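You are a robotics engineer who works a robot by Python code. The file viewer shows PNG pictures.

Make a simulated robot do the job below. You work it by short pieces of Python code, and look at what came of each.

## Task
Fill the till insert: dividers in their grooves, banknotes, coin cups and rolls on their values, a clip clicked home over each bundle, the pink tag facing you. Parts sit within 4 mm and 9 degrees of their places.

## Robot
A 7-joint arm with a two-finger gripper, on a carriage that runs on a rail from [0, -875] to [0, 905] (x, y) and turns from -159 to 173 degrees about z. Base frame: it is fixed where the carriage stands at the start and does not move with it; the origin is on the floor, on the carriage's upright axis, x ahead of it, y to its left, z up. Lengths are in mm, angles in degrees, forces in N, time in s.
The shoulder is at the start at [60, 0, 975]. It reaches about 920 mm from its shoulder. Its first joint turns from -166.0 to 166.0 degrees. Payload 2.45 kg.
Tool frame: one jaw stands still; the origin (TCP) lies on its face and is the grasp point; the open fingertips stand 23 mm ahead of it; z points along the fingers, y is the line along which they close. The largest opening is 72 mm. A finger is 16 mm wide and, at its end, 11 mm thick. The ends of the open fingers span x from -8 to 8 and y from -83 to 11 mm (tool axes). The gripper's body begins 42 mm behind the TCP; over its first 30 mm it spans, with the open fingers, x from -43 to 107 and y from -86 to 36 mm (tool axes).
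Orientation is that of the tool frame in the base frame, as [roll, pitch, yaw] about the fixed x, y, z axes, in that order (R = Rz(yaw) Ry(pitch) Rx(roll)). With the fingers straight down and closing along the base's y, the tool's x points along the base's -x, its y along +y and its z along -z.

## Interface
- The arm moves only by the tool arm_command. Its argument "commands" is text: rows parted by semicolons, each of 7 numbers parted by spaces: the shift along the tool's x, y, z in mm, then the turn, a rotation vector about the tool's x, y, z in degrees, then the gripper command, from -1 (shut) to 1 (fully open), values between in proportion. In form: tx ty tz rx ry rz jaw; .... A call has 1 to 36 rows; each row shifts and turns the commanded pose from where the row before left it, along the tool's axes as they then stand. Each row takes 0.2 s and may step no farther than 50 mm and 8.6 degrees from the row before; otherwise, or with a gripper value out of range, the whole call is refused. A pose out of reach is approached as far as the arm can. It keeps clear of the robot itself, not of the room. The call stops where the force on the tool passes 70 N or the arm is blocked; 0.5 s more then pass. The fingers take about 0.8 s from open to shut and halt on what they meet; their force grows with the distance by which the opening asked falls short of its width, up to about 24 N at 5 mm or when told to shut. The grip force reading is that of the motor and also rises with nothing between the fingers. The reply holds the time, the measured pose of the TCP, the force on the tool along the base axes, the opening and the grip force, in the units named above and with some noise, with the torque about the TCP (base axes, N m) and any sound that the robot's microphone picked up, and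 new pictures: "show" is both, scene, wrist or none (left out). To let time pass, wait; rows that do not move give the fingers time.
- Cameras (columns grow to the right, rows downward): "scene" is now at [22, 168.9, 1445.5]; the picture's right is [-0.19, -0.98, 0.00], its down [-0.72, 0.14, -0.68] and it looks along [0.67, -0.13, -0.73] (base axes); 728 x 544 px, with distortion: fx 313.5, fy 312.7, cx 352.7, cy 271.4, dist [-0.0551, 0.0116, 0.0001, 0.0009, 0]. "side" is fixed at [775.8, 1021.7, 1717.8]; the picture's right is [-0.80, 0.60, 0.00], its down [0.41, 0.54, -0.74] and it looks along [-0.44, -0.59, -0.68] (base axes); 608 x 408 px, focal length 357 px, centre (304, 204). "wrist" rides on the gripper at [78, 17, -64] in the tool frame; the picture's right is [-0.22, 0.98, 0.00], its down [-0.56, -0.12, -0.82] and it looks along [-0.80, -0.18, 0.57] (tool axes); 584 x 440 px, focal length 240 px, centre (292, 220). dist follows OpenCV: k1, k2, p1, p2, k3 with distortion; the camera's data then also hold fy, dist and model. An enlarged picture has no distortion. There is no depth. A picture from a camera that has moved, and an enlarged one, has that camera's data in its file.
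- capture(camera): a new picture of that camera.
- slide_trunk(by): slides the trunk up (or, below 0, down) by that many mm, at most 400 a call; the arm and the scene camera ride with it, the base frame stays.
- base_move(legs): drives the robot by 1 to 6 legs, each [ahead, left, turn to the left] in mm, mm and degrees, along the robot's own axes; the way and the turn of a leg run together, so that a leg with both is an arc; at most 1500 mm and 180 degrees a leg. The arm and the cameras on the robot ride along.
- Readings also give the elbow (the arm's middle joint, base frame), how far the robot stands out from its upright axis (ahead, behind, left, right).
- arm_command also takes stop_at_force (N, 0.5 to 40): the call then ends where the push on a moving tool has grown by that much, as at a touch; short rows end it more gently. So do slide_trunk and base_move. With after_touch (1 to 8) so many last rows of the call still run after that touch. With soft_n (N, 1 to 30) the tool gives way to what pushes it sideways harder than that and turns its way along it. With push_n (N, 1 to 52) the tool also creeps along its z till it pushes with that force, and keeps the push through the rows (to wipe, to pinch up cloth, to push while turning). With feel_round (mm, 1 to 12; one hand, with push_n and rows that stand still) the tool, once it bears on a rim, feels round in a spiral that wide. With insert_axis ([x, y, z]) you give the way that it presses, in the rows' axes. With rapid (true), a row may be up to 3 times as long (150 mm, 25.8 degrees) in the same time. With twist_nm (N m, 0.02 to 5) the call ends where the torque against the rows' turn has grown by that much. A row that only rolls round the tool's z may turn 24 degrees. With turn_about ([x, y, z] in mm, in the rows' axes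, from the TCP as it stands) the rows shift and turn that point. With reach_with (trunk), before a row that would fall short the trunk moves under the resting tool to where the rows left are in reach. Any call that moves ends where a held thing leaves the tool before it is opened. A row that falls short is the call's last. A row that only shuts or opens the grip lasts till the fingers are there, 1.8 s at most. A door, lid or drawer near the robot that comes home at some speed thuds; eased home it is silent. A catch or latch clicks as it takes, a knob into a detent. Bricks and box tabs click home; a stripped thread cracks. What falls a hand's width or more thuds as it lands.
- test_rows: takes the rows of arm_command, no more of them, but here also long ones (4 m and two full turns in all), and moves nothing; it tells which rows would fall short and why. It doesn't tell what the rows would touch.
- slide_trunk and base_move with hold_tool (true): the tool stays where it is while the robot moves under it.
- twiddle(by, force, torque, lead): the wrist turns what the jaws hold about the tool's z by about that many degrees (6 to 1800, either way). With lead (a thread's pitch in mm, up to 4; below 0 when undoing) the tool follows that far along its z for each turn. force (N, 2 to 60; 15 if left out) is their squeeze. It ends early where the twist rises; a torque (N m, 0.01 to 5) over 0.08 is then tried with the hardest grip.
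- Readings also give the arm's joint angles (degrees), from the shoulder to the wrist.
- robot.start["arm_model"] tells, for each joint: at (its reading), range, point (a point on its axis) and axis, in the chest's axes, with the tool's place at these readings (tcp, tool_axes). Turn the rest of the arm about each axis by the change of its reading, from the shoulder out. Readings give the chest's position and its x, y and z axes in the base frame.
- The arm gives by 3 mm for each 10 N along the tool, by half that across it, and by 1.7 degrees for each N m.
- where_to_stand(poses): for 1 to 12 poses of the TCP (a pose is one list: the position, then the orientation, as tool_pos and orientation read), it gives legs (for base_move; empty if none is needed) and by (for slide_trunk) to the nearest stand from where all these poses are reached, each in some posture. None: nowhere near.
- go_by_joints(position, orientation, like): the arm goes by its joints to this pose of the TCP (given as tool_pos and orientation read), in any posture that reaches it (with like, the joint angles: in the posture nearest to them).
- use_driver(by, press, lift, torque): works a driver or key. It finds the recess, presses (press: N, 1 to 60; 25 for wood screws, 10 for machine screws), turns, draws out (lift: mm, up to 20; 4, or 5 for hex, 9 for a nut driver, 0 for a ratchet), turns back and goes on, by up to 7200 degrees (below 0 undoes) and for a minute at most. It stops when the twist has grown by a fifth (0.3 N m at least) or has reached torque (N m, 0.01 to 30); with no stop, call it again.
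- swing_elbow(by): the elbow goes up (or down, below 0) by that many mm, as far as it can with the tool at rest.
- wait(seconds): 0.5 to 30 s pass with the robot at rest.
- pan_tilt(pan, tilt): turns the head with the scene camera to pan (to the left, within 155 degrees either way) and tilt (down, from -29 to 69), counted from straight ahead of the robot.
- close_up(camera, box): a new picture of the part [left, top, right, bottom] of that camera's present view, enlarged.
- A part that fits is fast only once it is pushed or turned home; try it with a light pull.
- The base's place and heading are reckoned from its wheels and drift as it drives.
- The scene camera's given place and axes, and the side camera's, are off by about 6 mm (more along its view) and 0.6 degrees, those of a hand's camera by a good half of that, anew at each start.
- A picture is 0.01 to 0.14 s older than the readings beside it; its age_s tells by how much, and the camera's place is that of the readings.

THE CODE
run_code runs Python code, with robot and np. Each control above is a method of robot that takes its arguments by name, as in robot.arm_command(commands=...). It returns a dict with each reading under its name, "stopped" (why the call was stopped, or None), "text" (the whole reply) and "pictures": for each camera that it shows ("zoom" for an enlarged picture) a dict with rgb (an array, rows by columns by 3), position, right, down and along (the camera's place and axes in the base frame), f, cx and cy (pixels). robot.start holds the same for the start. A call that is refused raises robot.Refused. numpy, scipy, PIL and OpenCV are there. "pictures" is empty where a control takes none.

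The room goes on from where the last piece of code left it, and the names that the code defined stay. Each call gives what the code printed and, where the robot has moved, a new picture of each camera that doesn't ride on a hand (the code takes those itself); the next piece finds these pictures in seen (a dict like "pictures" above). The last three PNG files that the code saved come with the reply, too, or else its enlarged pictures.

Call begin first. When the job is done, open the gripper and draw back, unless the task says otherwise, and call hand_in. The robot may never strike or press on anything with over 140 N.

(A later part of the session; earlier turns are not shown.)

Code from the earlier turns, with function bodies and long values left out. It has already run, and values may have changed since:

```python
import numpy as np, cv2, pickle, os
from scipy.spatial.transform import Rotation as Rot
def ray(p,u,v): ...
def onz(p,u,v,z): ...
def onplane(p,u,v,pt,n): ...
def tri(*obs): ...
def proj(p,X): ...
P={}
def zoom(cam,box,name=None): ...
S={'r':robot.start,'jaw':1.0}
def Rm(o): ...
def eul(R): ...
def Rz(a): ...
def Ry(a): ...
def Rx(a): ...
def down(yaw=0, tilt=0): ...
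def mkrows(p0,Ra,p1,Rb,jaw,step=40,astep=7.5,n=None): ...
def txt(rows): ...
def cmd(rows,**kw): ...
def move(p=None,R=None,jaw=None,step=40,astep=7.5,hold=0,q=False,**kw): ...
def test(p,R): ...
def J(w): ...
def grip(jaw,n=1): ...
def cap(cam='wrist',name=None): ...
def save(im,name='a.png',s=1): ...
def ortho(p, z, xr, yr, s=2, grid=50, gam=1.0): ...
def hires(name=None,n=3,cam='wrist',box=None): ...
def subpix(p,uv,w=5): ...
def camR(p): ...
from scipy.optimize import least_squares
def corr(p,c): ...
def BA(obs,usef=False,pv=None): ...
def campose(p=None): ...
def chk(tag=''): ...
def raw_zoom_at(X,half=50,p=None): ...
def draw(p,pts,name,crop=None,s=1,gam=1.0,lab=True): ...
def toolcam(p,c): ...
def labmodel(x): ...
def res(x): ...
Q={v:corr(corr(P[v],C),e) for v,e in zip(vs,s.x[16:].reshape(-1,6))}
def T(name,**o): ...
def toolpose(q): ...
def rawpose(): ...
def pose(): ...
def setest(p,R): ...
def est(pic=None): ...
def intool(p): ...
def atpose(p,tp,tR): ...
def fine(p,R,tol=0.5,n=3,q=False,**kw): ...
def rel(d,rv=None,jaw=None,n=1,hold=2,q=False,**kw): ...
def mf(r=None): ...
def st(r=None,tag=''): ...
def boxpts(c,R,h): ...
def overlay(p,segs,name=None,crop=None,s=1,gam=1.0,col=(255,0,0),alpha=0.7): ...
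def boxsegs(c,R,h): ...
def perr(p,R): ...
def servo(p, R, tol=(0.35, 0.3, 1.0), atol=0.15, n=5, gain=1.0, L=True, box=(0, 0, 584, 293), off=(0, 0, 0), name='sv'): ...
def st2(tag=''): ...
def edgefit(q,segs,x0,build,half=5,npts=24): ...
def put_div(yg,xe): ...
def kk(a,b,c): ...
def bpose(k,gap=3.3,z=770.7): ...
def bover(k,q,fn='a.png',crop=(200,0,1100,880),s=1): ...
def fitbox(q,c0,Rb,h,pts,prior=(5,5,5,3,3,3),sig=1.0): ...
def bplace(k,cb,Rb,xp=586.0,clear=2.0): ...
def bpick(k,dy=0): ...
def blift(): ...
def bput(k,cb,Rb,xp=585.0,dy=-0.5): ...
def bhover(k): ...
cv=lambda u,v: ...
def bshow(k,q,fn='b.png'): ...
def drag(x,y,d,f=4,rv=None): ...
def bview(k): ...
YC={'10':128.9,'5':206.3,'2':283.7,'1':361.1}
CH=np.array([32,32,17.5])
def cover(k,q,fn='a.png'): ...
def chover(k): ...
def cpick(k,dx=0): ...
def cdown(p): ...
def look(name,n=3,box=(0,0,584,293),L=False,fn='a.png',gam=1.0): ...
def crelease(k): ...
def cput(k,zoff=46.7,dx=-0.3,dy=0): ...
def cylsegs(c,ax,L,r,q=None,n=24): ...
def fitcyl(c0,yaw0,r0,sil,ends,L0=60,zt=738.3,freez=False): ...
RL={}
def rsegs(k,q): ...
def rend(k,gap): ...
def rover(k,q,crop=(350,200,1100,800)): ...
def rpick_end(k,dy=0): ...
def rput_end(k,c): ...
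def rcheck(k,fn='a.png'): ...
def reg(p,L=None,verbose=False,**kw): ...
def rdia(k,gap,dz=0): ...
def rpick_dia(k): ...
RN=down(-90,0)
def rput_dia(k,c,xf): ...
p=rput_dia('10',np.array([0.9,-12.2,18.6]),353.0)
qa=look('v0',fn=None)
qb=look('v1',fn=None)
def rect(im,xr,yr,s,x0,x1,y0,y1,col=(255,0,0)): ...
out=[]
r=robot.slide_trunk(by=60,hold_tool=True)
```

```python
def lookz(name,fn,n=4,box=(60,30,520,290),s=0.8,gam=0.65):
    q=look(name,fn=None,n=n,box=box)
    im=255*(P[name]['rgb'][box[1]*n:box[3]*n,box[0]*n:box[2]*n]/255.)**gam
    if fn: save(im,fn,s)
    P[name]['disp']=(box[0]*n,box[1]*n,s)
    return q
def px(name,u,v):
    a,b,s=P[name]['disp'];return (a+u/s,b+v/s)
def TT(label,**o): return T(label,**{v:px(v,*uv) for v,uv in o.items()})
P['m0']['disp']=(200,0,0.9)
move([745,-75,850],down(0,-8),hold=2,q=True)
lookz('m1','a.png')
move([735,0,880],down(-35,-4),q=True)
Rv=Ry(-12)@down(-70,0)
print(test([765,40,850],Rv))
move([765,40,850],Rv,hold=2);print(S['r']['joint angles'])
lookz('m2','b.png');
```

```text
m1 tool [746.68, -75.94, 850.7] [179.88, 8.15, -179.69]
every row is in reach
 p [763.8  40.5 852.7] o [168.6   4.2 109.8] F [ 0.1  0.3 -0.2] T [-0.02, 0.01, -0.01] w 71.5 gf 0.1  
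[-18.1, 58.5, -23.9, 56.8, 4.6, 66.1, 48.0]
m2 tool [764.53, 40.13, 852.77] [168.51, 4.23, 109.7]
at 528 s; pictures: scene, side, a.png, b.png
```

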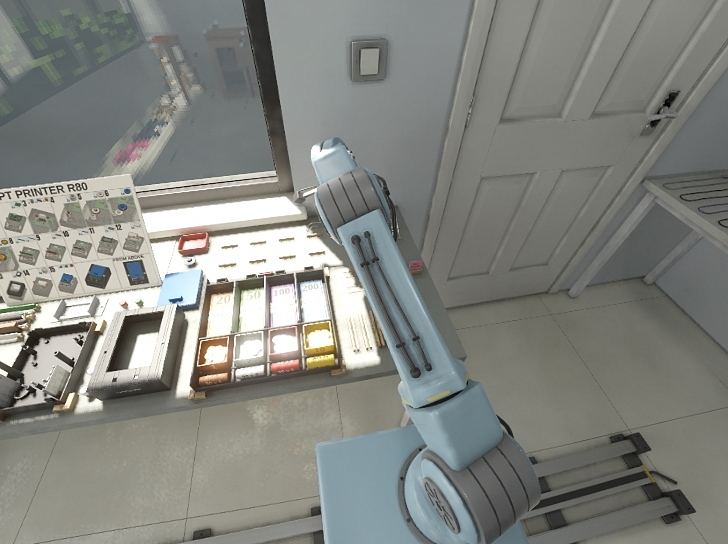

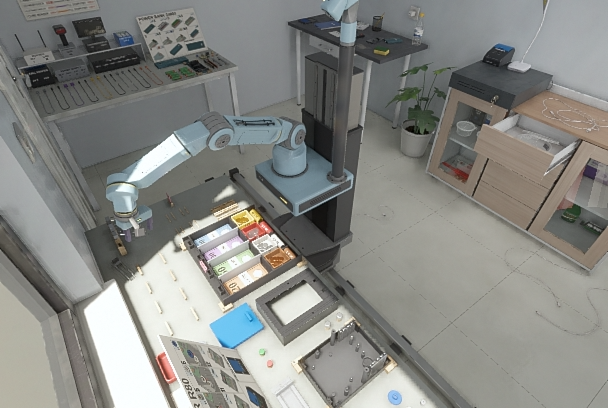

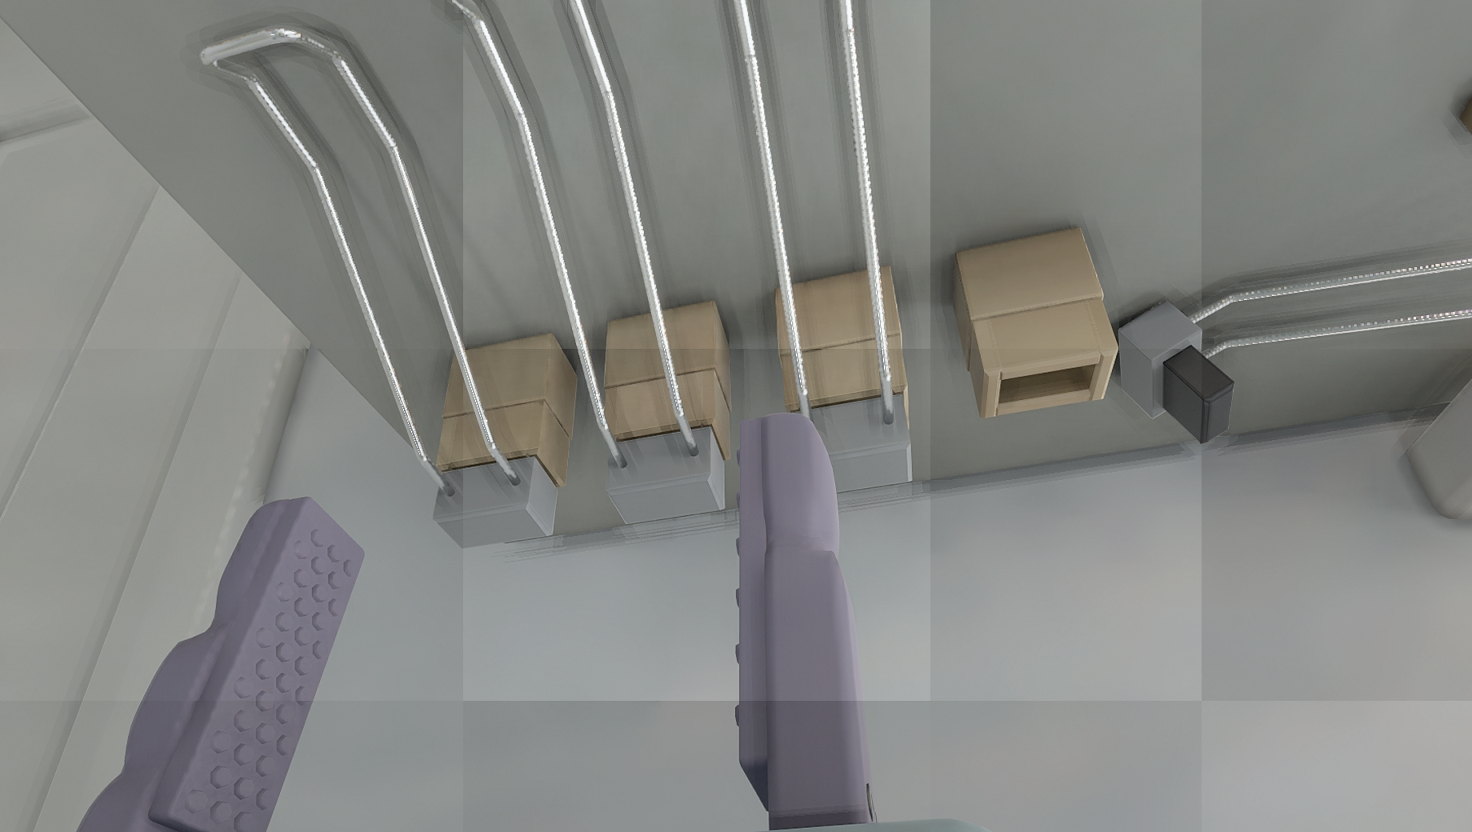

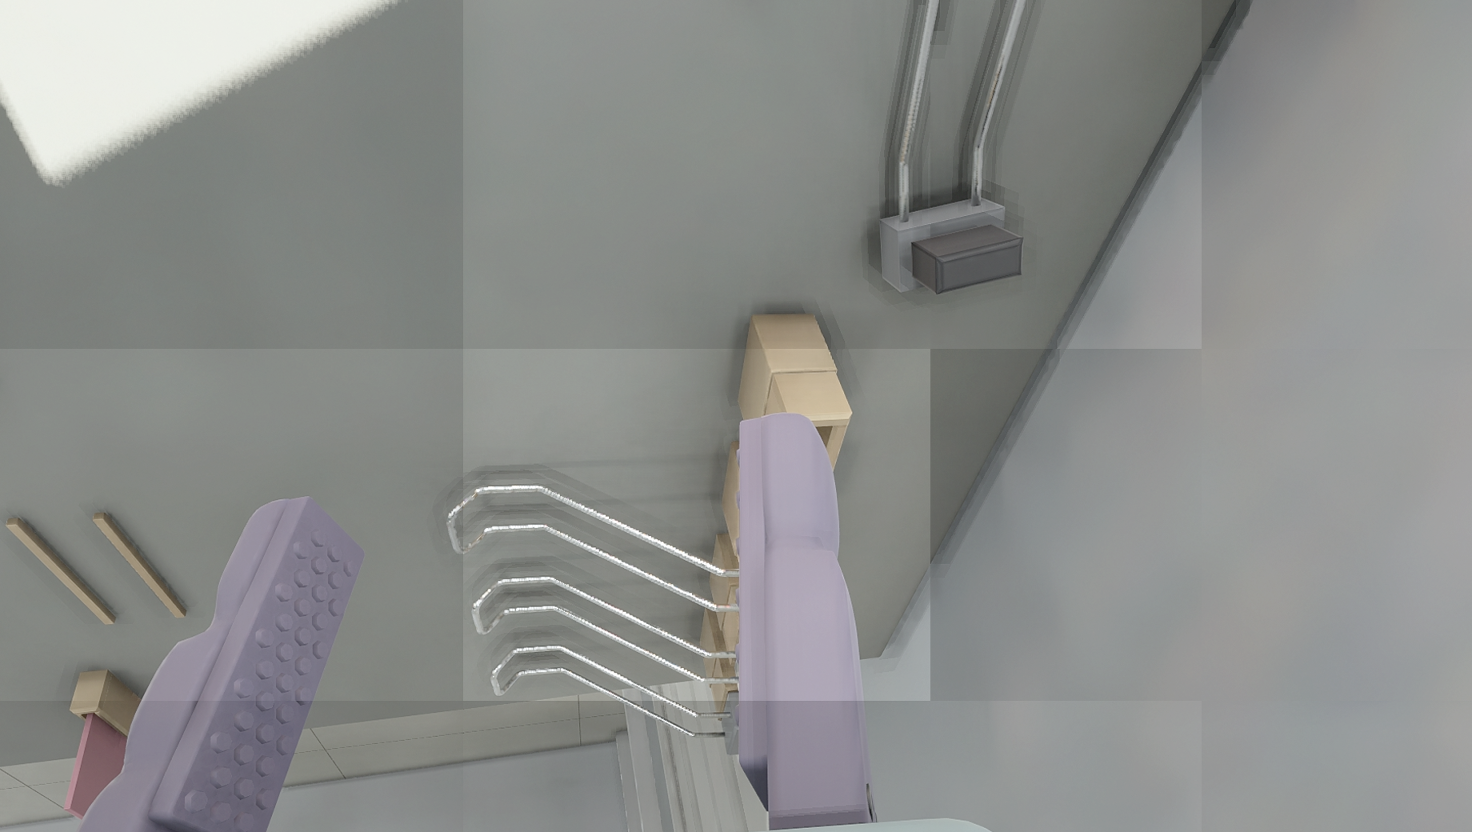

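```python
TT('C root-',m1=(449,493),m0=(63,777));TT('C root+',m1=(516,481),m0=(118,769))
TT('C kink-',m1=(425,460),m2=(693,734));TT('C kink+',m1=(492,447),m2=(696,715))
TT('C knee-',m1=(316,167),m2=(564,669));TT('C knee+',m1=(395,147),m2=(560,647))
TT('C bend-',m1=(254,81),m2=(520,673));TT('C bend+',m1=(336,54),m2=(516,650))
TT('C tip-',m1=(205,58),m2=(498,692));TT('C tip+',m1=(290,33),m2=(494,675))
TT('C ft-',m1=(434,518),m0=(45,806));TT('C ft+',m1=(529,503),m0=(122,797));TT('C bt+',m1=(553,535),m0=(165,816));TT('C bt-',m1=(463,547),m0=(91,826))
TT('B root+',m1=(694,452),m0=(262,746));TT('B root-',m1=(623,464),m0=(203,755));TT('B kink+',m1=(680,413),m0=(221,715),m2=(706,654))
TT('A knee+',m1=(849,30),m0=(260,411),m2=(541,488));TT('A knee-',m1=(749,55),m0=(188,430),m2=(547,527))
TT('A bend+',m0=(186,336),m2=(481,489));TT('A tip+',m0=(128,325),m2=(451,522));TT('A tip-',m0=(48,345),m2=(458,548))
TT('A bt+',m1=(912,481),m0=(457,772))
TT('D f-',m1=(985,372),m0=(505,676));TT('D f+',m1=(1116,349),m0=(609,659));TT('D b+',m1=(1105,398),m0=(643,695),m2=(850,414));TT('D b-',m1=(980,418),m0=(542,711))
TT('D base f+',m1=(1080,227),m0=(627,535),m2=(753,315))
TT('X root n',m2=(905,220),m0=(779,609));TT('X root f',m2=(976,203),m0=(812,645))
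TT('X kink n',m2=(903,163),m0=(818,588),m1=(1232,299));TT('X kink f',m2=(979,148),m0=(845,628),m1=(1222,344))
TT('X plug n+',m2=(935,257),m0=(790,677),m1=(1234,381));TT('X plug n-',m2=(938,293),m0=(771,693),m1=(1206,401));TT('X plug f+',m2=(1022,237),m0=(823,711),m1=(1227,423));TT('X plug f-',m2=(1021,274),m0=(808,722),m1=(1203,443))
TT('X plugbase n+',m2=(912,242),m0=(770,637),m1=(1193,346))
TT('X head n+',m2=(897,232),m0=(778,622),m1=(1201,328));TT('X head n-',m2=(901,292),m0=(739,651),m1=(1153,364));TT('X head f+',m2=(1005,208),m0=(821,669))
TT('X head top n+',m2=(880,219),m0=(760,590),m1=(1166,301));TT('X head top n-',m2=(883,277),m0=(724,617),m1=(1120,333))
print('wall base',onz(Q['m2'],*px('m2',1100,262),738.2),onz(Q['m1'],*px('m1',1000,475),738.2),onz(Q['m0'],*px('m0',1040,685),738.2))
TT('sill bottom corner',m0=(1100,645),m1=(1410,450));T('sill top',m0=px('m0',1168,718),n1=(996,802),k1=(1074,605),k0=(1270,577))
```

```text
C root- [ 797.2 -162.4  785.8] err [0.5 0.5]
C root+ [ 797.  -143.7  785.9] err [0.3 0.3]
C kink- [ 784.5 -160.9  785.5] err [0.2 0.2]
C kink+ [ 784.2 -143.2  785.5] err [0.1 0.1]
C knee- [ 735.8 -161.5  747.2] err [0.5 0.5]
C knee+ [ 735.4 -142.8  747.8] err [0.4 0.4]
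C bend- [ 718.3 -160.7  747.4] err [0.2 0.2]
C bend+ [ 718.4 -143.6  746.5] err [0.4 0.4]
C tip- [ 709.6 -160.4  755.4] err [0.2 0.2]
C tip+ [ 709.7 -143.2  756.9] err [0.5 0.5]
C ft- [ 797.5 -165.3  793.5] err [0.1 0.1]
C ft+ [ 797.1 -139.2  794.2] err [0.4 0.4]
C bt+ [ 809.5 -138.7  795. ] err [0.4 0.4]
C bt- [ 809.6 -164.3  794.6] err [0.3 0.3]
B root+ [796.7 -97.4 786.2] err [0.4 0.4]
B root- [ 796.3 -115.2  786.5] err [0.5 0.5]
B kink+ [783.8 -97.1 785.1] err [0.4 0.7 0.4]
A knee+ [735.5 -51.1 747.2] err [0.3 0.5 0.7]
A knee- [735.8 -69.7 746.9] err [0.5 0.3 0.8]
A bend+ [718.6 -51.6 746. ] err [0.3 0.3]
A tip+ [709.8 -51.  757. ] err [1.6 1.6]
A tip- [709.4 -67.6 755.3] err [0.1 0.1]
A bt+ [809.1 -47.3 795.1] err [0.6 0.6]
D f- [796.2 -28.3 777.4] err [0.5 0.5]
D f+ [796.2  -0.2 777.4] err [0.4 0.4]
D b+ [812.6   0.5 777.7] err [0.2 0.7 0.6]
D b- [812.9 -28.4 777.2] err [0.3 0.3]
D base f+ [796.2   0.6 737.9] err [0.4 0.7 0.7]
X root n [830.3  30.3 741.9] err [0.9 0.9]
X root f [846.8  35.5 743.7] err [0.8 0.8]
X kink n [825.7  43.4 741.3] err [0.9 1.2 0.4]
X kink f [844.   46.7 741.1] err [0.5 0.4 0.3]
X plug n+ [826.2  36.  768.6] err [0.2 0.  0.2]
X plug n- [828.5  29.5 771.5] err [0.4 0.5 0.1]
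X plug f+ [845.4  40.3 768.1] err [0.6 0.5 0.8]
X plug f- [847.3  34.3 771. ] err [0.9 1.  0.2]
X plugbase n+ [827.3  30.4 753.9] err [0.6 0.9 0.4]
X head n+ [824.1  32.5 751.5] err [0.7 0.6 0.2]
X head n- [827.3  20.2 757.1] err [0.5 0.8 0.5]
X head f+ [851.5  37.2 749.4] err [0.5 0.5]
X head top n+ [825.3  27.4 738.4] err [0.5 0.8 0.4]
X head top n- [828.3  15.2 743.6] err [0.3 0.9 0.6]
wall base [896.5  15.6 738.2] [896.8 -10.1 738.2] [894.8 102.9 738.2]
sill bottom corner [898.2 123.1 737.5] err [11.8 11.8]
sill top [888.8 148.3 769.8] err [11.3 37.3 15.3 12. ]
at 528 s; pictures: none, as the robot has not moved
```

```python
save(np.vstack([ortho(Q[v],781.3,(592,622),(105,385),6,5,0.6) for v in ['c6','c0','c1','c4','e2']]),'a.png')
```

```text
at 528 s; pictures: a.png
```

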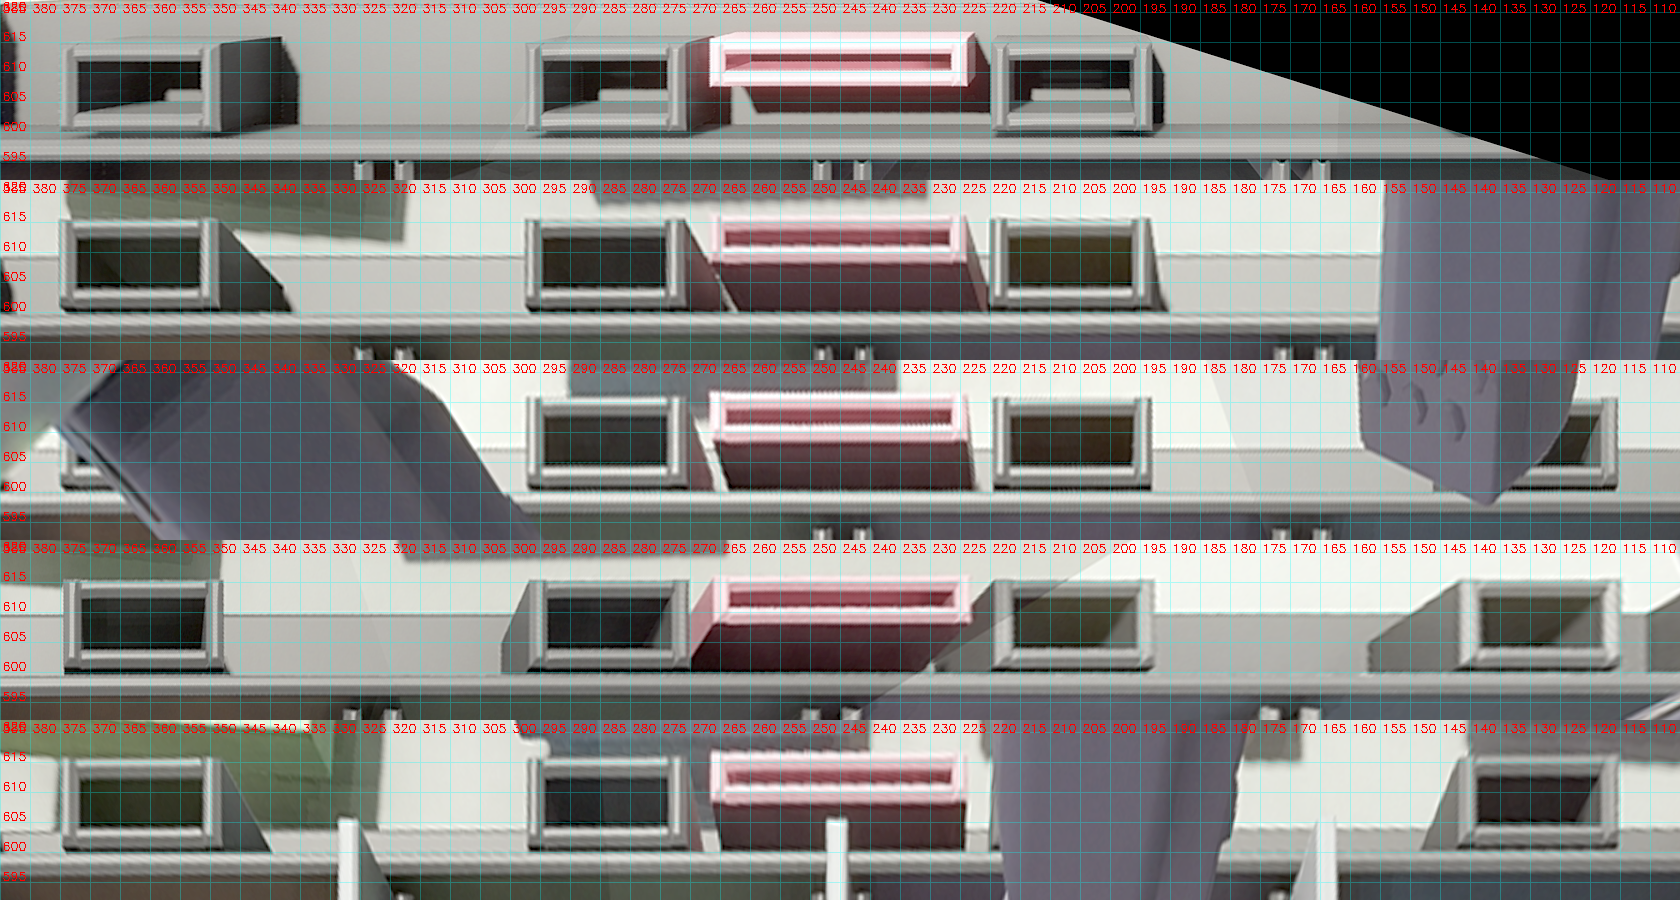

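```python
SK={'20':361.5,'50':283.9,'100':206.3,'200':128.7}
# clip frame: origin at centre of head's underside, x toward the back, z up
WIRE=np.array([[-7,5.6],[-19.6,5.0],[-68.2,-33.3],[-85.3,-33.8],[-94.2,-24.3]])
def clipsegs(c,R,plug=True):
    c=np.array(c,float);sg=boxsegs(c+R@[0,0,7],R,[7,13,7])
    if plug: sg+=boxsegs(c+R@[0,0,-8],R,[3.9,9.9,8])
    for s in(-9,9):
        pts=[c+R@np.array([x,s,z]) for x,z in WIRE];sg+=list(zip(pts[:-1],pts[1:]))
    sg.append((c+R@np.array([WIRE[-1,0],-9,WIRE[-1,1]]),c+R@np.array([WIRE[-1,0],9,WIRE[-1,1]])))
    return sg
KL={'A':-60.3,'B':-106.3,'C':-152.2}
RK=down(0,-15)
def kpose(k,gap):
    return np.array([803.8,KL[k]+13+gap,787.7])-RK@np.array([0,0,20.]),RK
p,R=kpose('A',3)
move([740,0,880],down(-30,-8),jaw=J(32),q=True)
print(test(p+[0,0,50],R));
move(p+[-10,0,60],R,q=True);print(test(p,R))
fine(p+[0,0,22],R,tol=0.8);print(S['r']['joint angles'])
q=look('sv',fn=None,box=(97,0,486,293))
overlay(q,clipsegs([803.8,KL['A'],780.5],np.eye(3)),'a.png',[500,0,1200,800],1.3,0.65,alpha=0.5);
```

```text
every row is in reach
every row is in reach
fine 3 err [ 0.7 -1.2 -0.5] [-0.12, -0.04, -0.21] F [-1.0, 0.4, 0.9] w 31.3
[-3.2, 62.4, -6.3, 49.4, -10.4, 62.6, -19.0]
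sv tool [799.35, -45.5, 828.5] [-179.87, 15.04, 179.82]
at 534 s; pictures: scene, side, a.png
```

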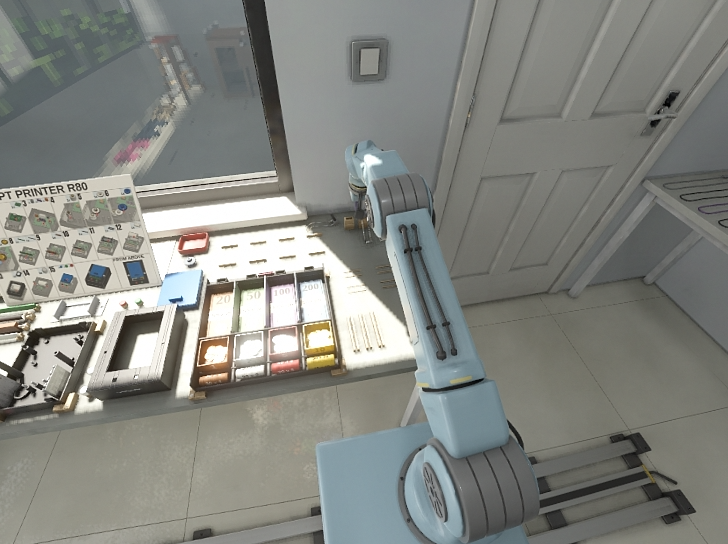

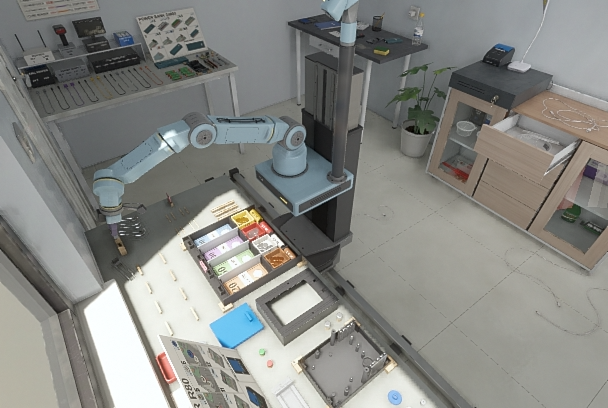

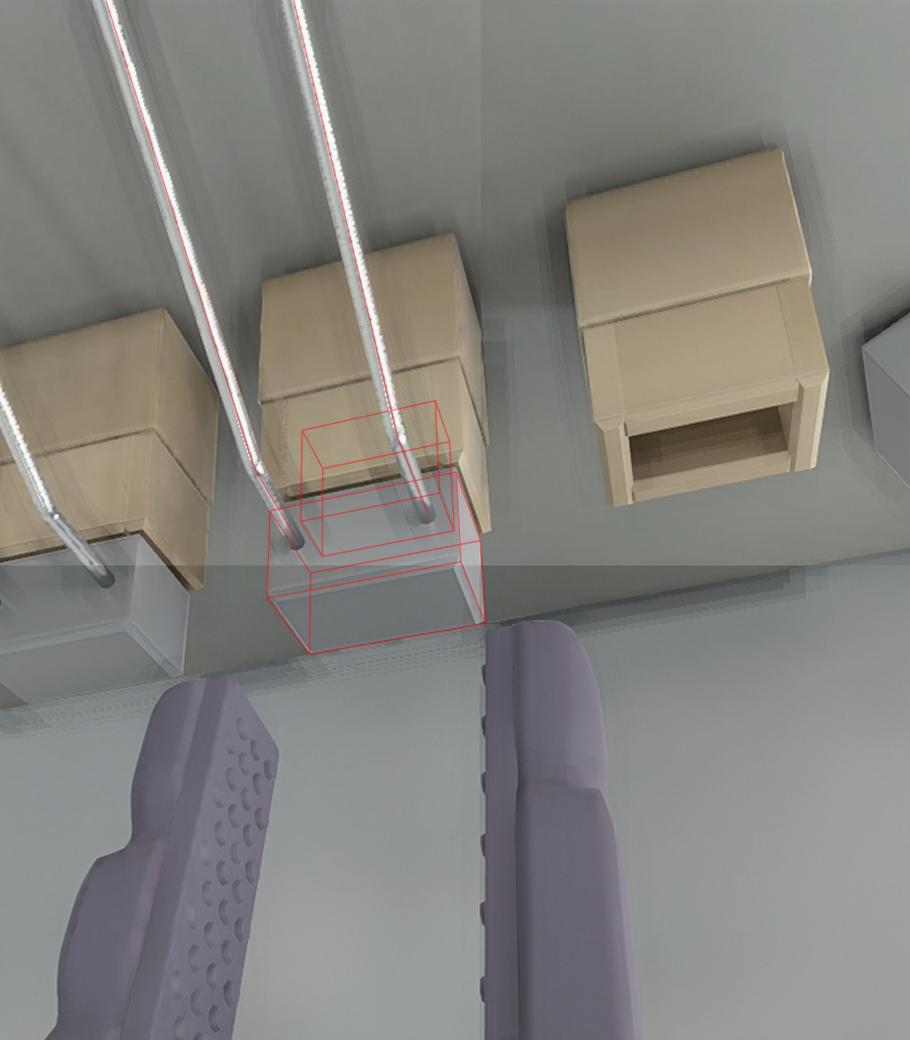

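```python
def kpick(k,dy=0,dz=0):
    p,R=kpose(k,3+dy);p[2]+=dz
    r=move(p,R,step=4,hold=2,stop_at_force=3);assert not r['stopped']
    est();p,R=kpose(k,0.4+dy);p[2]+=dz
    move(p,R,step=2,hold=2,stop_at_force=4,q=True)
    grip(J(22));grip(-1,2);g,Rg=est();print(g)
    r=rel([0,0,8],n=5,hold=2,stop_at_force=12)
    r=rel([0,0,30],n=6,hold=2,stop_at_force=12)
    return g,Rg
g,Rg=kpick('A')
move([770,-47,865],RK,step=15,hold=2,q=True)
q=look('ka',fn=None,n=6,box=(200,0,380,220));qt=intool(P['ka'])
ck=Rg.T@(np.array([803.8,KL['A'],780.5])-g);ck[1]=-13;Rk=Rg.T;print(ck)
overlay(qt,clipsegs(ck,Rk),'a.png',[1250,600,2000,1300],1.4,0.65,alpha=0.5);
```

```text
p [798.7 -44.8 806.6] o [ 180.    15.  -179.8] F [ 0.3 -0.  -0. ] T [0.01, 0.01, 0.0] w 31.3 gf 0.1  
 p [799.1 -47.3 807.3] o [ 180.    14.7 -179.8] F [-0.  -0.3 -0.1] T [-0.01, 0.02, -0.01] w 25.0 gf 15.6  
 p [799.1 -47.4 807.3] o [ 180.    14.7 -179.8] F [-0.1  0.1  0. ] T [-0.03, -0.03, 0.01] w 24.8 gf 23.6  
[798.1 -47.4 807.2]
 p [797.4 -46.8 816. ] o [ 180.    14.7 -179.8] F [-0.5 -1.1 -0.3] T [-0.02, -0.03, -0.05] w 24.8 gf 23.8  
 p [798.9 -46.  845.3] o [ 180.    14.7 -179.8] F [ 0.2  0.2 -0.2] T [-0.01, 0.05, 0.03] w 24.8 gf 23.4  
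ka tool [768.76, -47.87, 865.32] [179.96, 14.85, 179.7]
[  1.3 -13.   27.3]
at 542 s; pictures: scene, side, a.png
```

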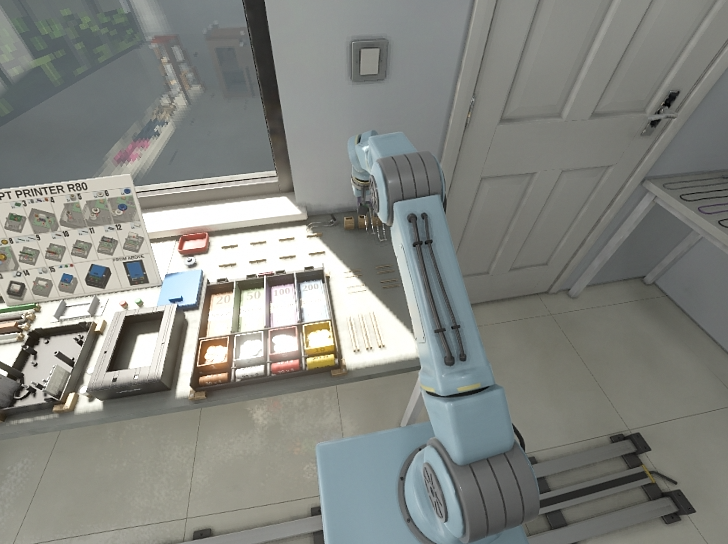

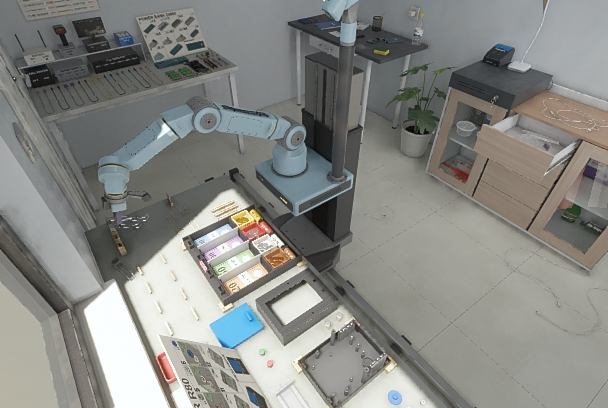

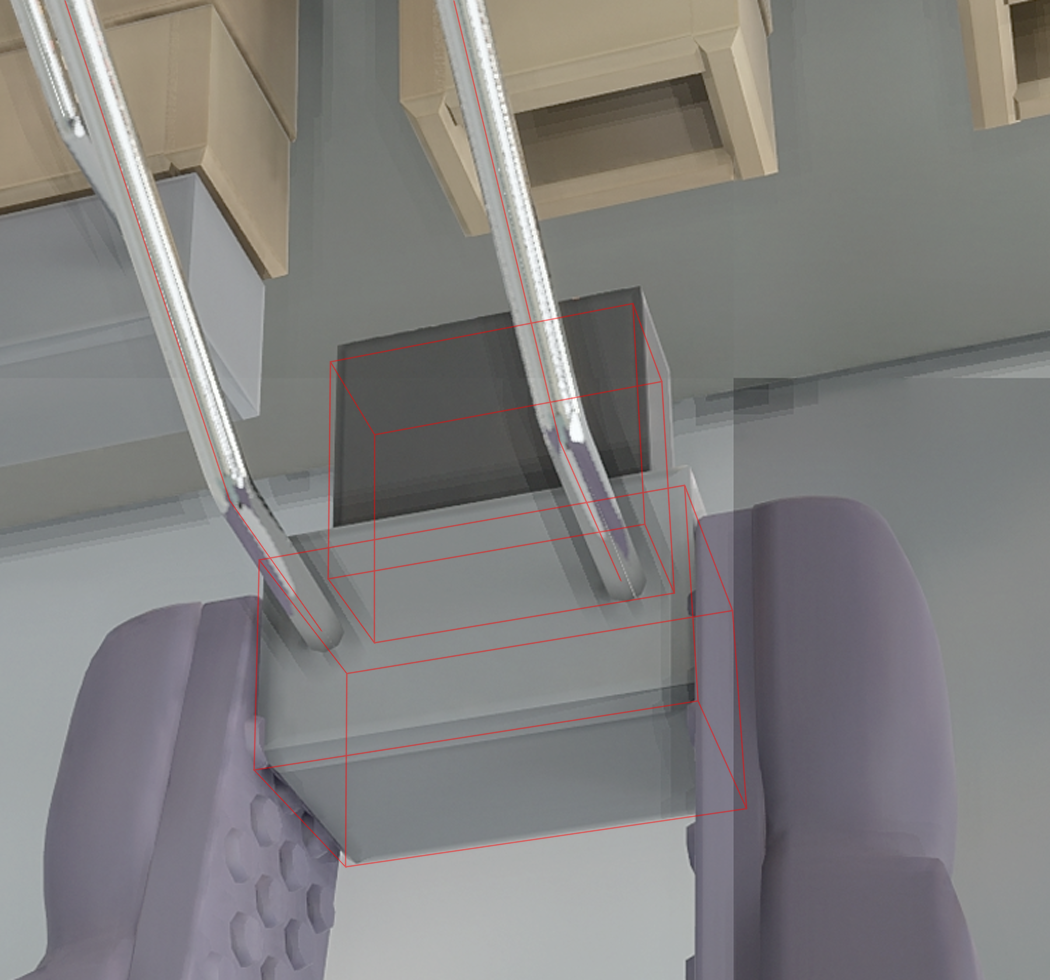

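```python
WIRE=np.array([[-7,6.8],[-19.6,6.2],[-68.2,-32.1],[-85.3,-32.6],[-94.2,-23.1]])
def clipsegs(c,R,plug=True):
    c=np.array(c,float);sg=boxsegs(c+R@[0,0,7.5],R,[7,13,7.5])
    if plug: sg+=boxsegs(c+R@[0,0,-8],R,[4,10,8])
    for s in(-9,9):
        pts=[c+R@np.array([x,s,z]) for x,z in WIRE];sg+=list(zip(pts[:-1],pts[1:]))
    sg.append((c+R@np.array([WIRE[-1,0],-9,WIRE[-1,1]]),c+R@np.array([WIRE[-1,0],9,WIRE[-1,1]])))
    return sg
def fitpts(q,c0,Rb,pts,prior,sig=1.0,verbose=True):
    def f(x):
        R=Rot.from_rotvec(np.radians(x[3:])).as_matrix()@Rb
        return np.r_[np.concatenate([(proj(q,np.array(c0)+x[:3]+R@np.array(X,float))-uv)/sig for X,uv in pts]),x/np.array(prior)]
    s=least_squares(f,np.zeros(6),loss='soft_l1')
    if verbose: print('fit',np.round(np.array(c0)+s.x[:3],2).tolist(),np.round(s.x[3:],2).tolist(),'res',np.round(s.fun[:-6]*sig,1).tolist())
    return np.array(c0)+s.x[:3],Rot.from_rotvec(np.radians(s.x[3:])).as_matrix()@Rb
cv=lambda u,v:np.array([1250+u/1.4,600+v/1.4])
ck0=Rg.T@(np.array([804.2,KL['A'],779.3])-g);ck0[1]=-12.45;print(ck0)
ck,Rk=fitpts(qt,ck0,RK.T,[((-4,-10,-16),cv(338,346)),((-4,10,-16),cv(641,287)),((4,10,-16),cv(671,377)),((-7,13,0),cv(690,466)),((7,-13,15),cv(355,866)),((-19.6,-9,6.2),cv(235,497)),((-19.6,9,6.2),cv(568,432)),((-7,-9,6.8),cv(323,636)),((-7,9,6.8),cv(623,586))],(0.8,0.2,0.8,0.4,1.0,0.4),2.0)
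def ktarget(k,h,ck,Rk):
    # h: plug tip height above the rim
    R=Rk.T;return np.array([607.85,SK[k],781.3+16+h])-R@ck,R
p,R=ktarget('20',6,ck,Rk);print(p,eul(R))
move([720,-40,885],RK,step=25,q=True)
r=move([p[0],p[1],885],R,step=30,hold=1);print(S['r']['joint angles'])
est()
move(p,R,step=10,hold=3,stop_at_force=3)
def sockseg(k):
    return boxsegs([607.85,SK[k],781.3],np.eye(3),[7.5,13.2,0])+boxsegs([607.85,SK[k],781.3],np.eye(3),[4.5,10.4,0])
def klook(k,fn='a.png',s=1.6,crop=(1250,600,1900,1150)):
    q=look('kk',fn=None,n=6,box=(205,96,302,242));tp,tR=pose()
    overlay(q,sockseg(k),fn,list(crop),s,0.6,alpha=0.5);P['kk']['disp']=(crop[0],crop[1],s);return q
q=klook('20',crop=(1240,590,1810,1150))
```

```text
[  1.2 -12.4  28.5]
fit [1.63, -12.51, 28.1] [-0.0, -1.33, -0.06] res [-0.9, 1.8, 0.3, 1.2, 0.1, -4.6, 0.5, 0.8, -2.7, 0.3, 0.1, 0.1, -1.9, 3.1, 3.2, -3.8, 3.3, -4.4]
[602.8 374.  831. ] [180.   13.7 179.9]
 p [603.5 374.9 885. ] o [-179.6   13.6  180. ] F [ 0.5 -0.2  0.9] T [0.02, -0.03, -0.02] w 24.8 gf 23.5  
[-47.8, 53.4, -15.6, 59.9, -14.0, 67.2, 18.9]
 p [601.8 372.9 832.5] o [179.9  13.7 179.6] F [ 0.2  0.3 -0.1] T [0.04, -0.02, 0.0] w 24.8 gf 23.6  
kk tool [602.23, 373.22, 832.67] [179.95, 13.77, 179.67]
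at 550 s; pictures: scene, side, a.png
```

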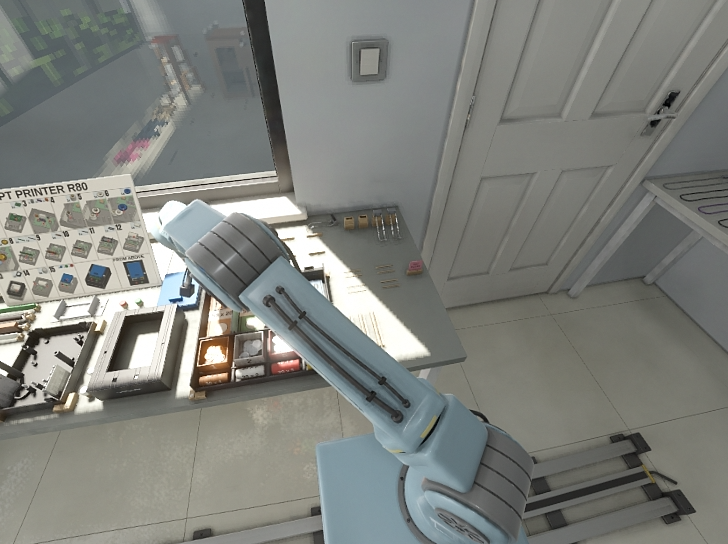

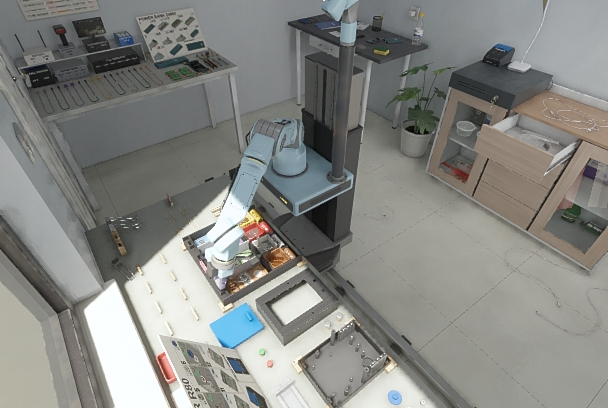

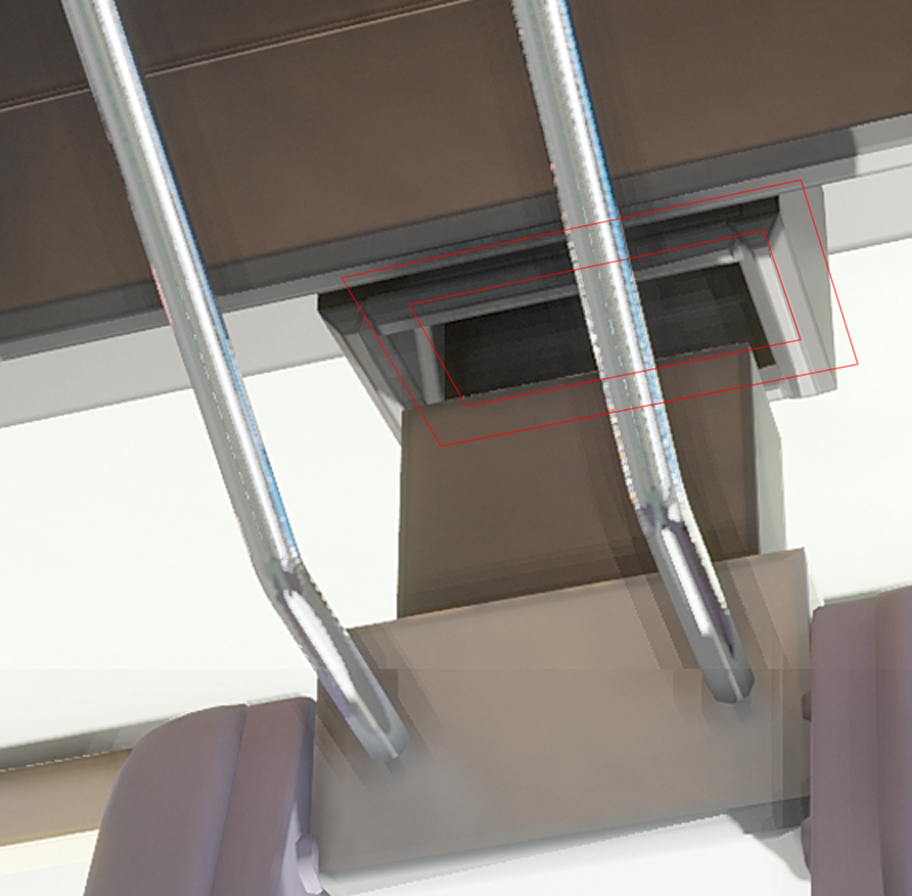

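```python
def sockreg(k,pts,zp=0.6):
    q=Q['kk'];c=np.array([607.85,SK[k],781.3])
    c2,_=fitpts(q,c,np.eye(3),[(X,px('kk',*uv)) for X,uv in pts],(3,3,zp,.01,.01,.01),1.5)
    tp,tR=toolpose(q);setest(tp+(c-c2),tR);tp=pose()[0]
    tip=tp+tR@(ck+Rk@np.array([0,0,-16]));print('plug tip rel. socket',np.round(tip-c,2).tolist(),'angles',np.round(np.degrees(Rot.from_matrix(tR@Rk).as_rotvec()),2).tolist())
    return tip-c
sockreg('20',[((-7.5,-13.2,0),(318,302)),((-7.5,13.2,0),(778,204)),((7.5,13.2,0),(836,390))])
p,R=ktarget('20',1.5,ck,Rk)
move(p,R,step=2,hold=3,stop_at_force=3)
q=klook('20',crop=(1240,590,1810,1000))
```

```text
fit [608.14, 360.04, 782.4] [0.0, -0.0, -0.0] res [0.7, 0.1, -0.8, 0.8, 0.1, -1.9]
plug tip rel. socket [-0.85, 0.67, 6.58] angles [0.03, -0.1, -0.26]
 p [602.6 373.8 828.3] o [179.9  13.7 180. ] F [-1.3  0.2  1.6] T [0.0, -0.03, 0.04] w 24.8 gf 23.6 stopped in row 5: the force on the tool changed by as much as was aske 
kk tool [602.73, 373.49, 827.63] [179.78, 13.6, -179.91]
at 551 s; pictures: scene, side, a.png
```

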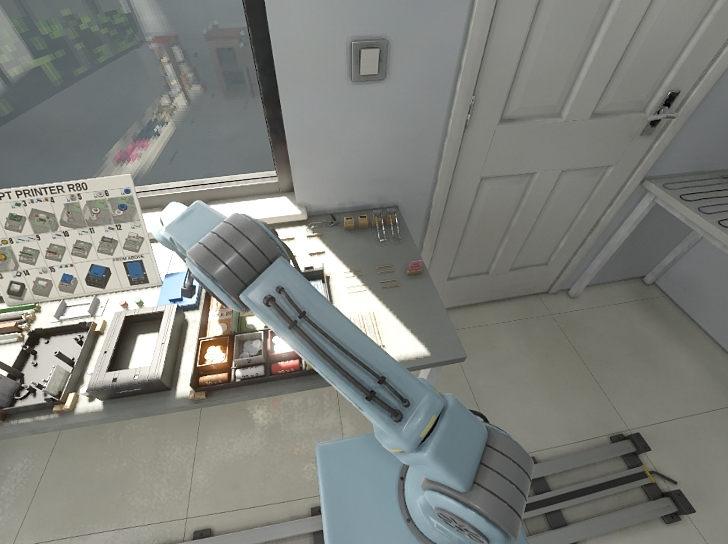

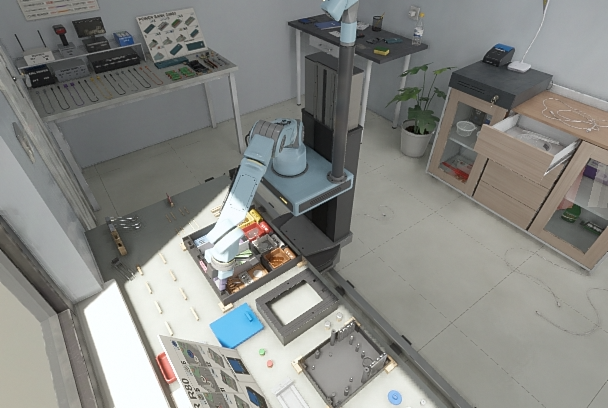

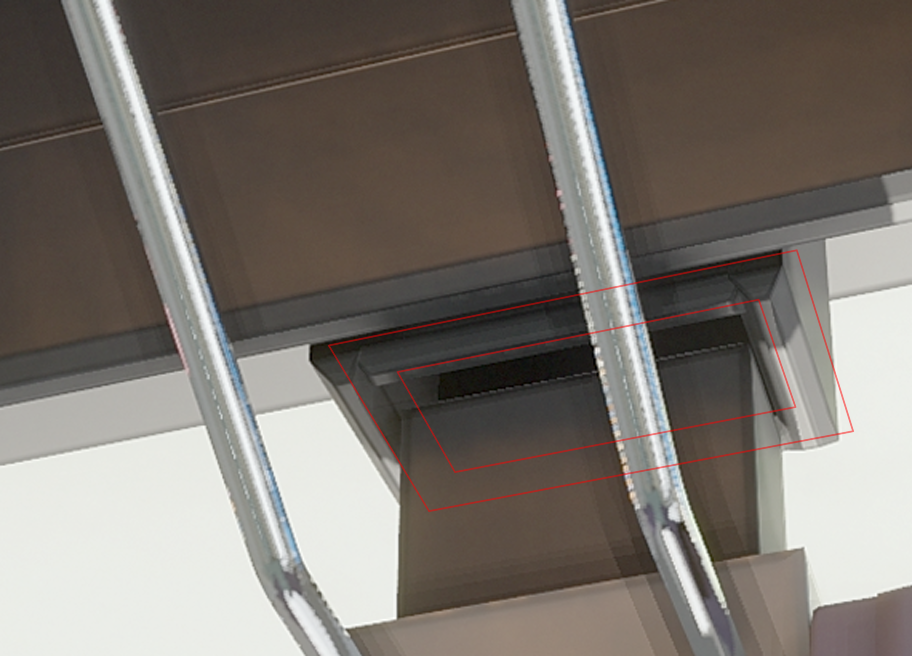

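```python
rel([-1.2,0,0],n=2)
rel([0,0,-8],n=8,stop_at_force=5)
q=klook('20',crop=(1240,590,1810,1100))
```

```text
p [602.7 373.  826.7] o [179.9  13.7 180. ] F [-0.   0.1 -0.6] T [0.03, 0.04, 0.0] w 24.8 gf 23.5  
 p [602.2 373.2 821.3] o [-180.    13.7 -179.9] F [-0.9 -2.8  0.4] T [-0.09, 0.0, 0.0] w 24.8 gf 23.6  
kk tool [601.98, 372.86, 820.2] [180.0, 13.62, -179.85]
at 555 s; pictures: scene, side, a.png
```

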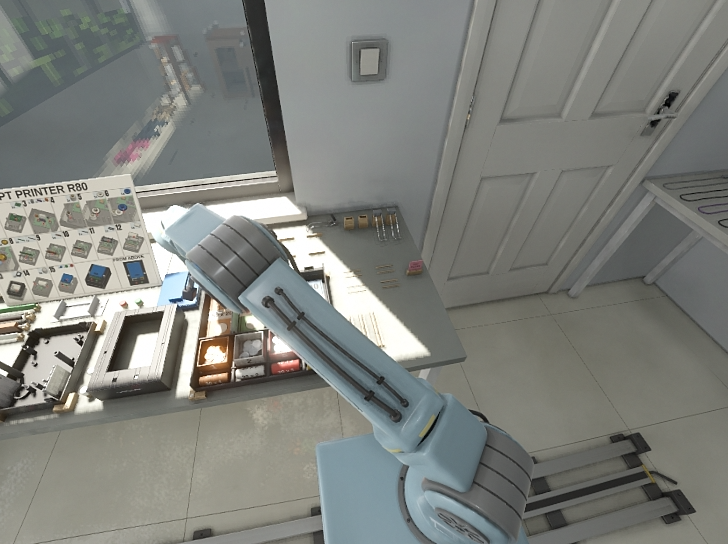

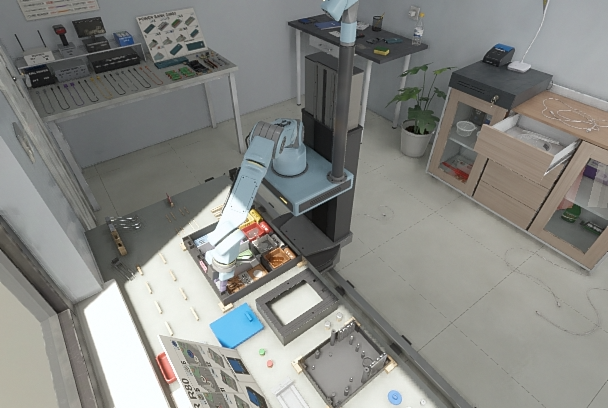

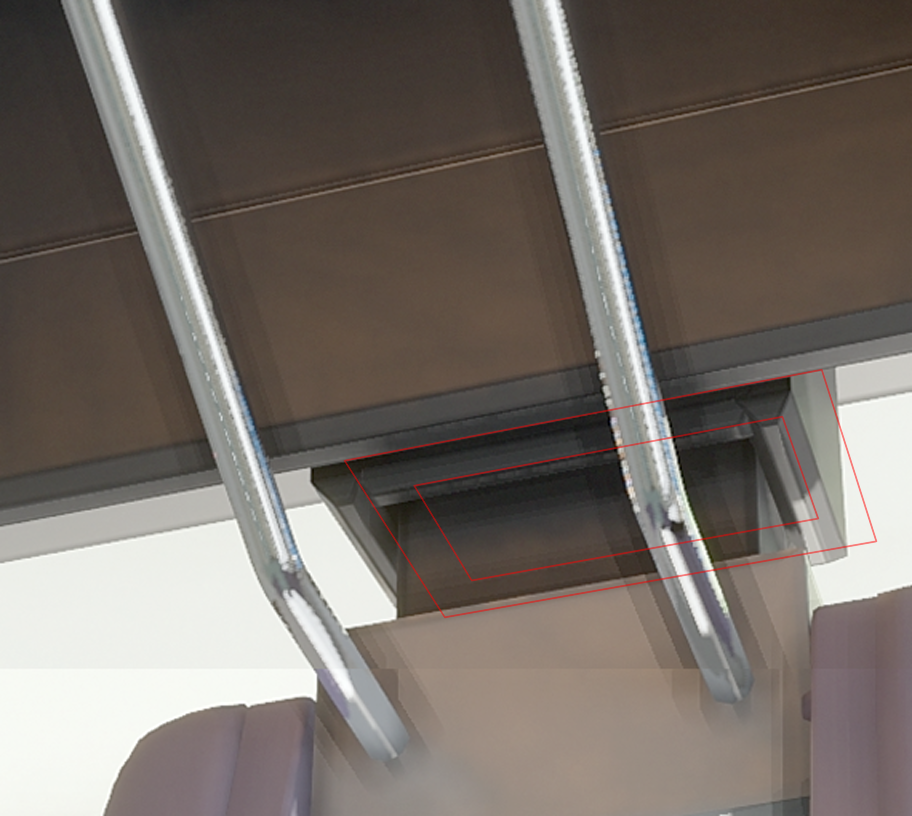

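```python
rel([-0.2,-0.5,-3],n=3,stop_at_force=8)
for i in range(8):
    r=rel([0,0,-1.5],n=2,hold=2,stop_at_force=15)
    if 'click' in r['text'] or mf()[2]>18 or r['stopped']: break
print(r['text'])
```

```text
p [600.9 373.  817.4] o [ 179.9   13.6 -180. ] F [-0.1 -0.7 -0.1] T [0.0, 0.03, -0.04] w 24.8 gf 23.6  
 p [601.2 372.1 815.1] o [ 179.9   13.6 -180. ] F [ 0.3 -0.2 -0.1] T [-0.01, 0.0, 0.02] w 24.8 gf 23.9  
 p [601.3 374.2 815.1] o [ 179.9   13.5 -180. ] F [0.  0.3 1.3] T [-0.01, 0.1, -0.01] w 24.8 gf 23.5  
 p [602.9 373.1 814.7] o [ 180.    13.4 -179.8] F [1.9 0.6 3. ] T [-0.08, 0.19, 0.01] w 24.8 gf 23.3  ['heard: snap']
 p [602.9 373.1 814.7] o [ 180.    13.5 -179.8] F [1.3 0.6 5.2] T [-0.13, 0.14, 0.01] w 24.8 gf 23.0  
 p [602.9 373.1 814.7] o [-179.9   13.5 -179.7] F [1.3 0.8 8.8] T [-0.15, 0.17, 0.02] w 24.8 gf 23.4  
 p [602.8 373.1 814.6] o [-179.9   13.9 -179.9] F [3.6 0.5 9.7] T [-0.19, 0.11, 0.02] w 24.8 gf 23.0  
 p [602.8 373.1 814.6] o [-179.9   14.  -179.9] F [ 3.   0.7 13.4] T [-0.2, 0.1, 0.0] w 24.8 gf 23.8  
 p [602.8 373.  814.6] o [-179.9   13.9 -179.8] F [ 3.8  2.4 14.8] T [-0.2, 0.04, -0.03] w 24.8 gf 23.2  
time_s: 563.7
tool_pos: [603.1, 372.7, 816.8]
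orientation: [-179.9, 13.9, -179.8]
contact_force: [3.3, 2.2, 14.7]
mean force: [3.8, 2.42, 14.83]
ft_torque: [-0.2, 0.04, -0.03]
gripper_width: 24.8
gripper_force: 23.2
joint angles: [-47.6, 57.3, -14.5, 64.8, -10.7, 56.1, 23.0]
elbow: [313.6, 206.3, 1122.3]
joints allow a turn about the tool's z of: [200.0, -220.0]
trunk travel left (down, up): [-418.0, 172.0]
robot x, y, heading: [-3.0, -53.8, -0.2]
stands out: [632.0, 228.0, 1168.0, 1033.0]
chest position: [0.8, -52.8, 935.0]
chest axes: [[1.0, -0.0031, 0.0005], [0.0031, 1.0, 0.0004], [-0.0005, -0.0004, 1.0]]
head pan, tilt: [-10.8, 47.2]
at 564 s; pictures: scene, side
```

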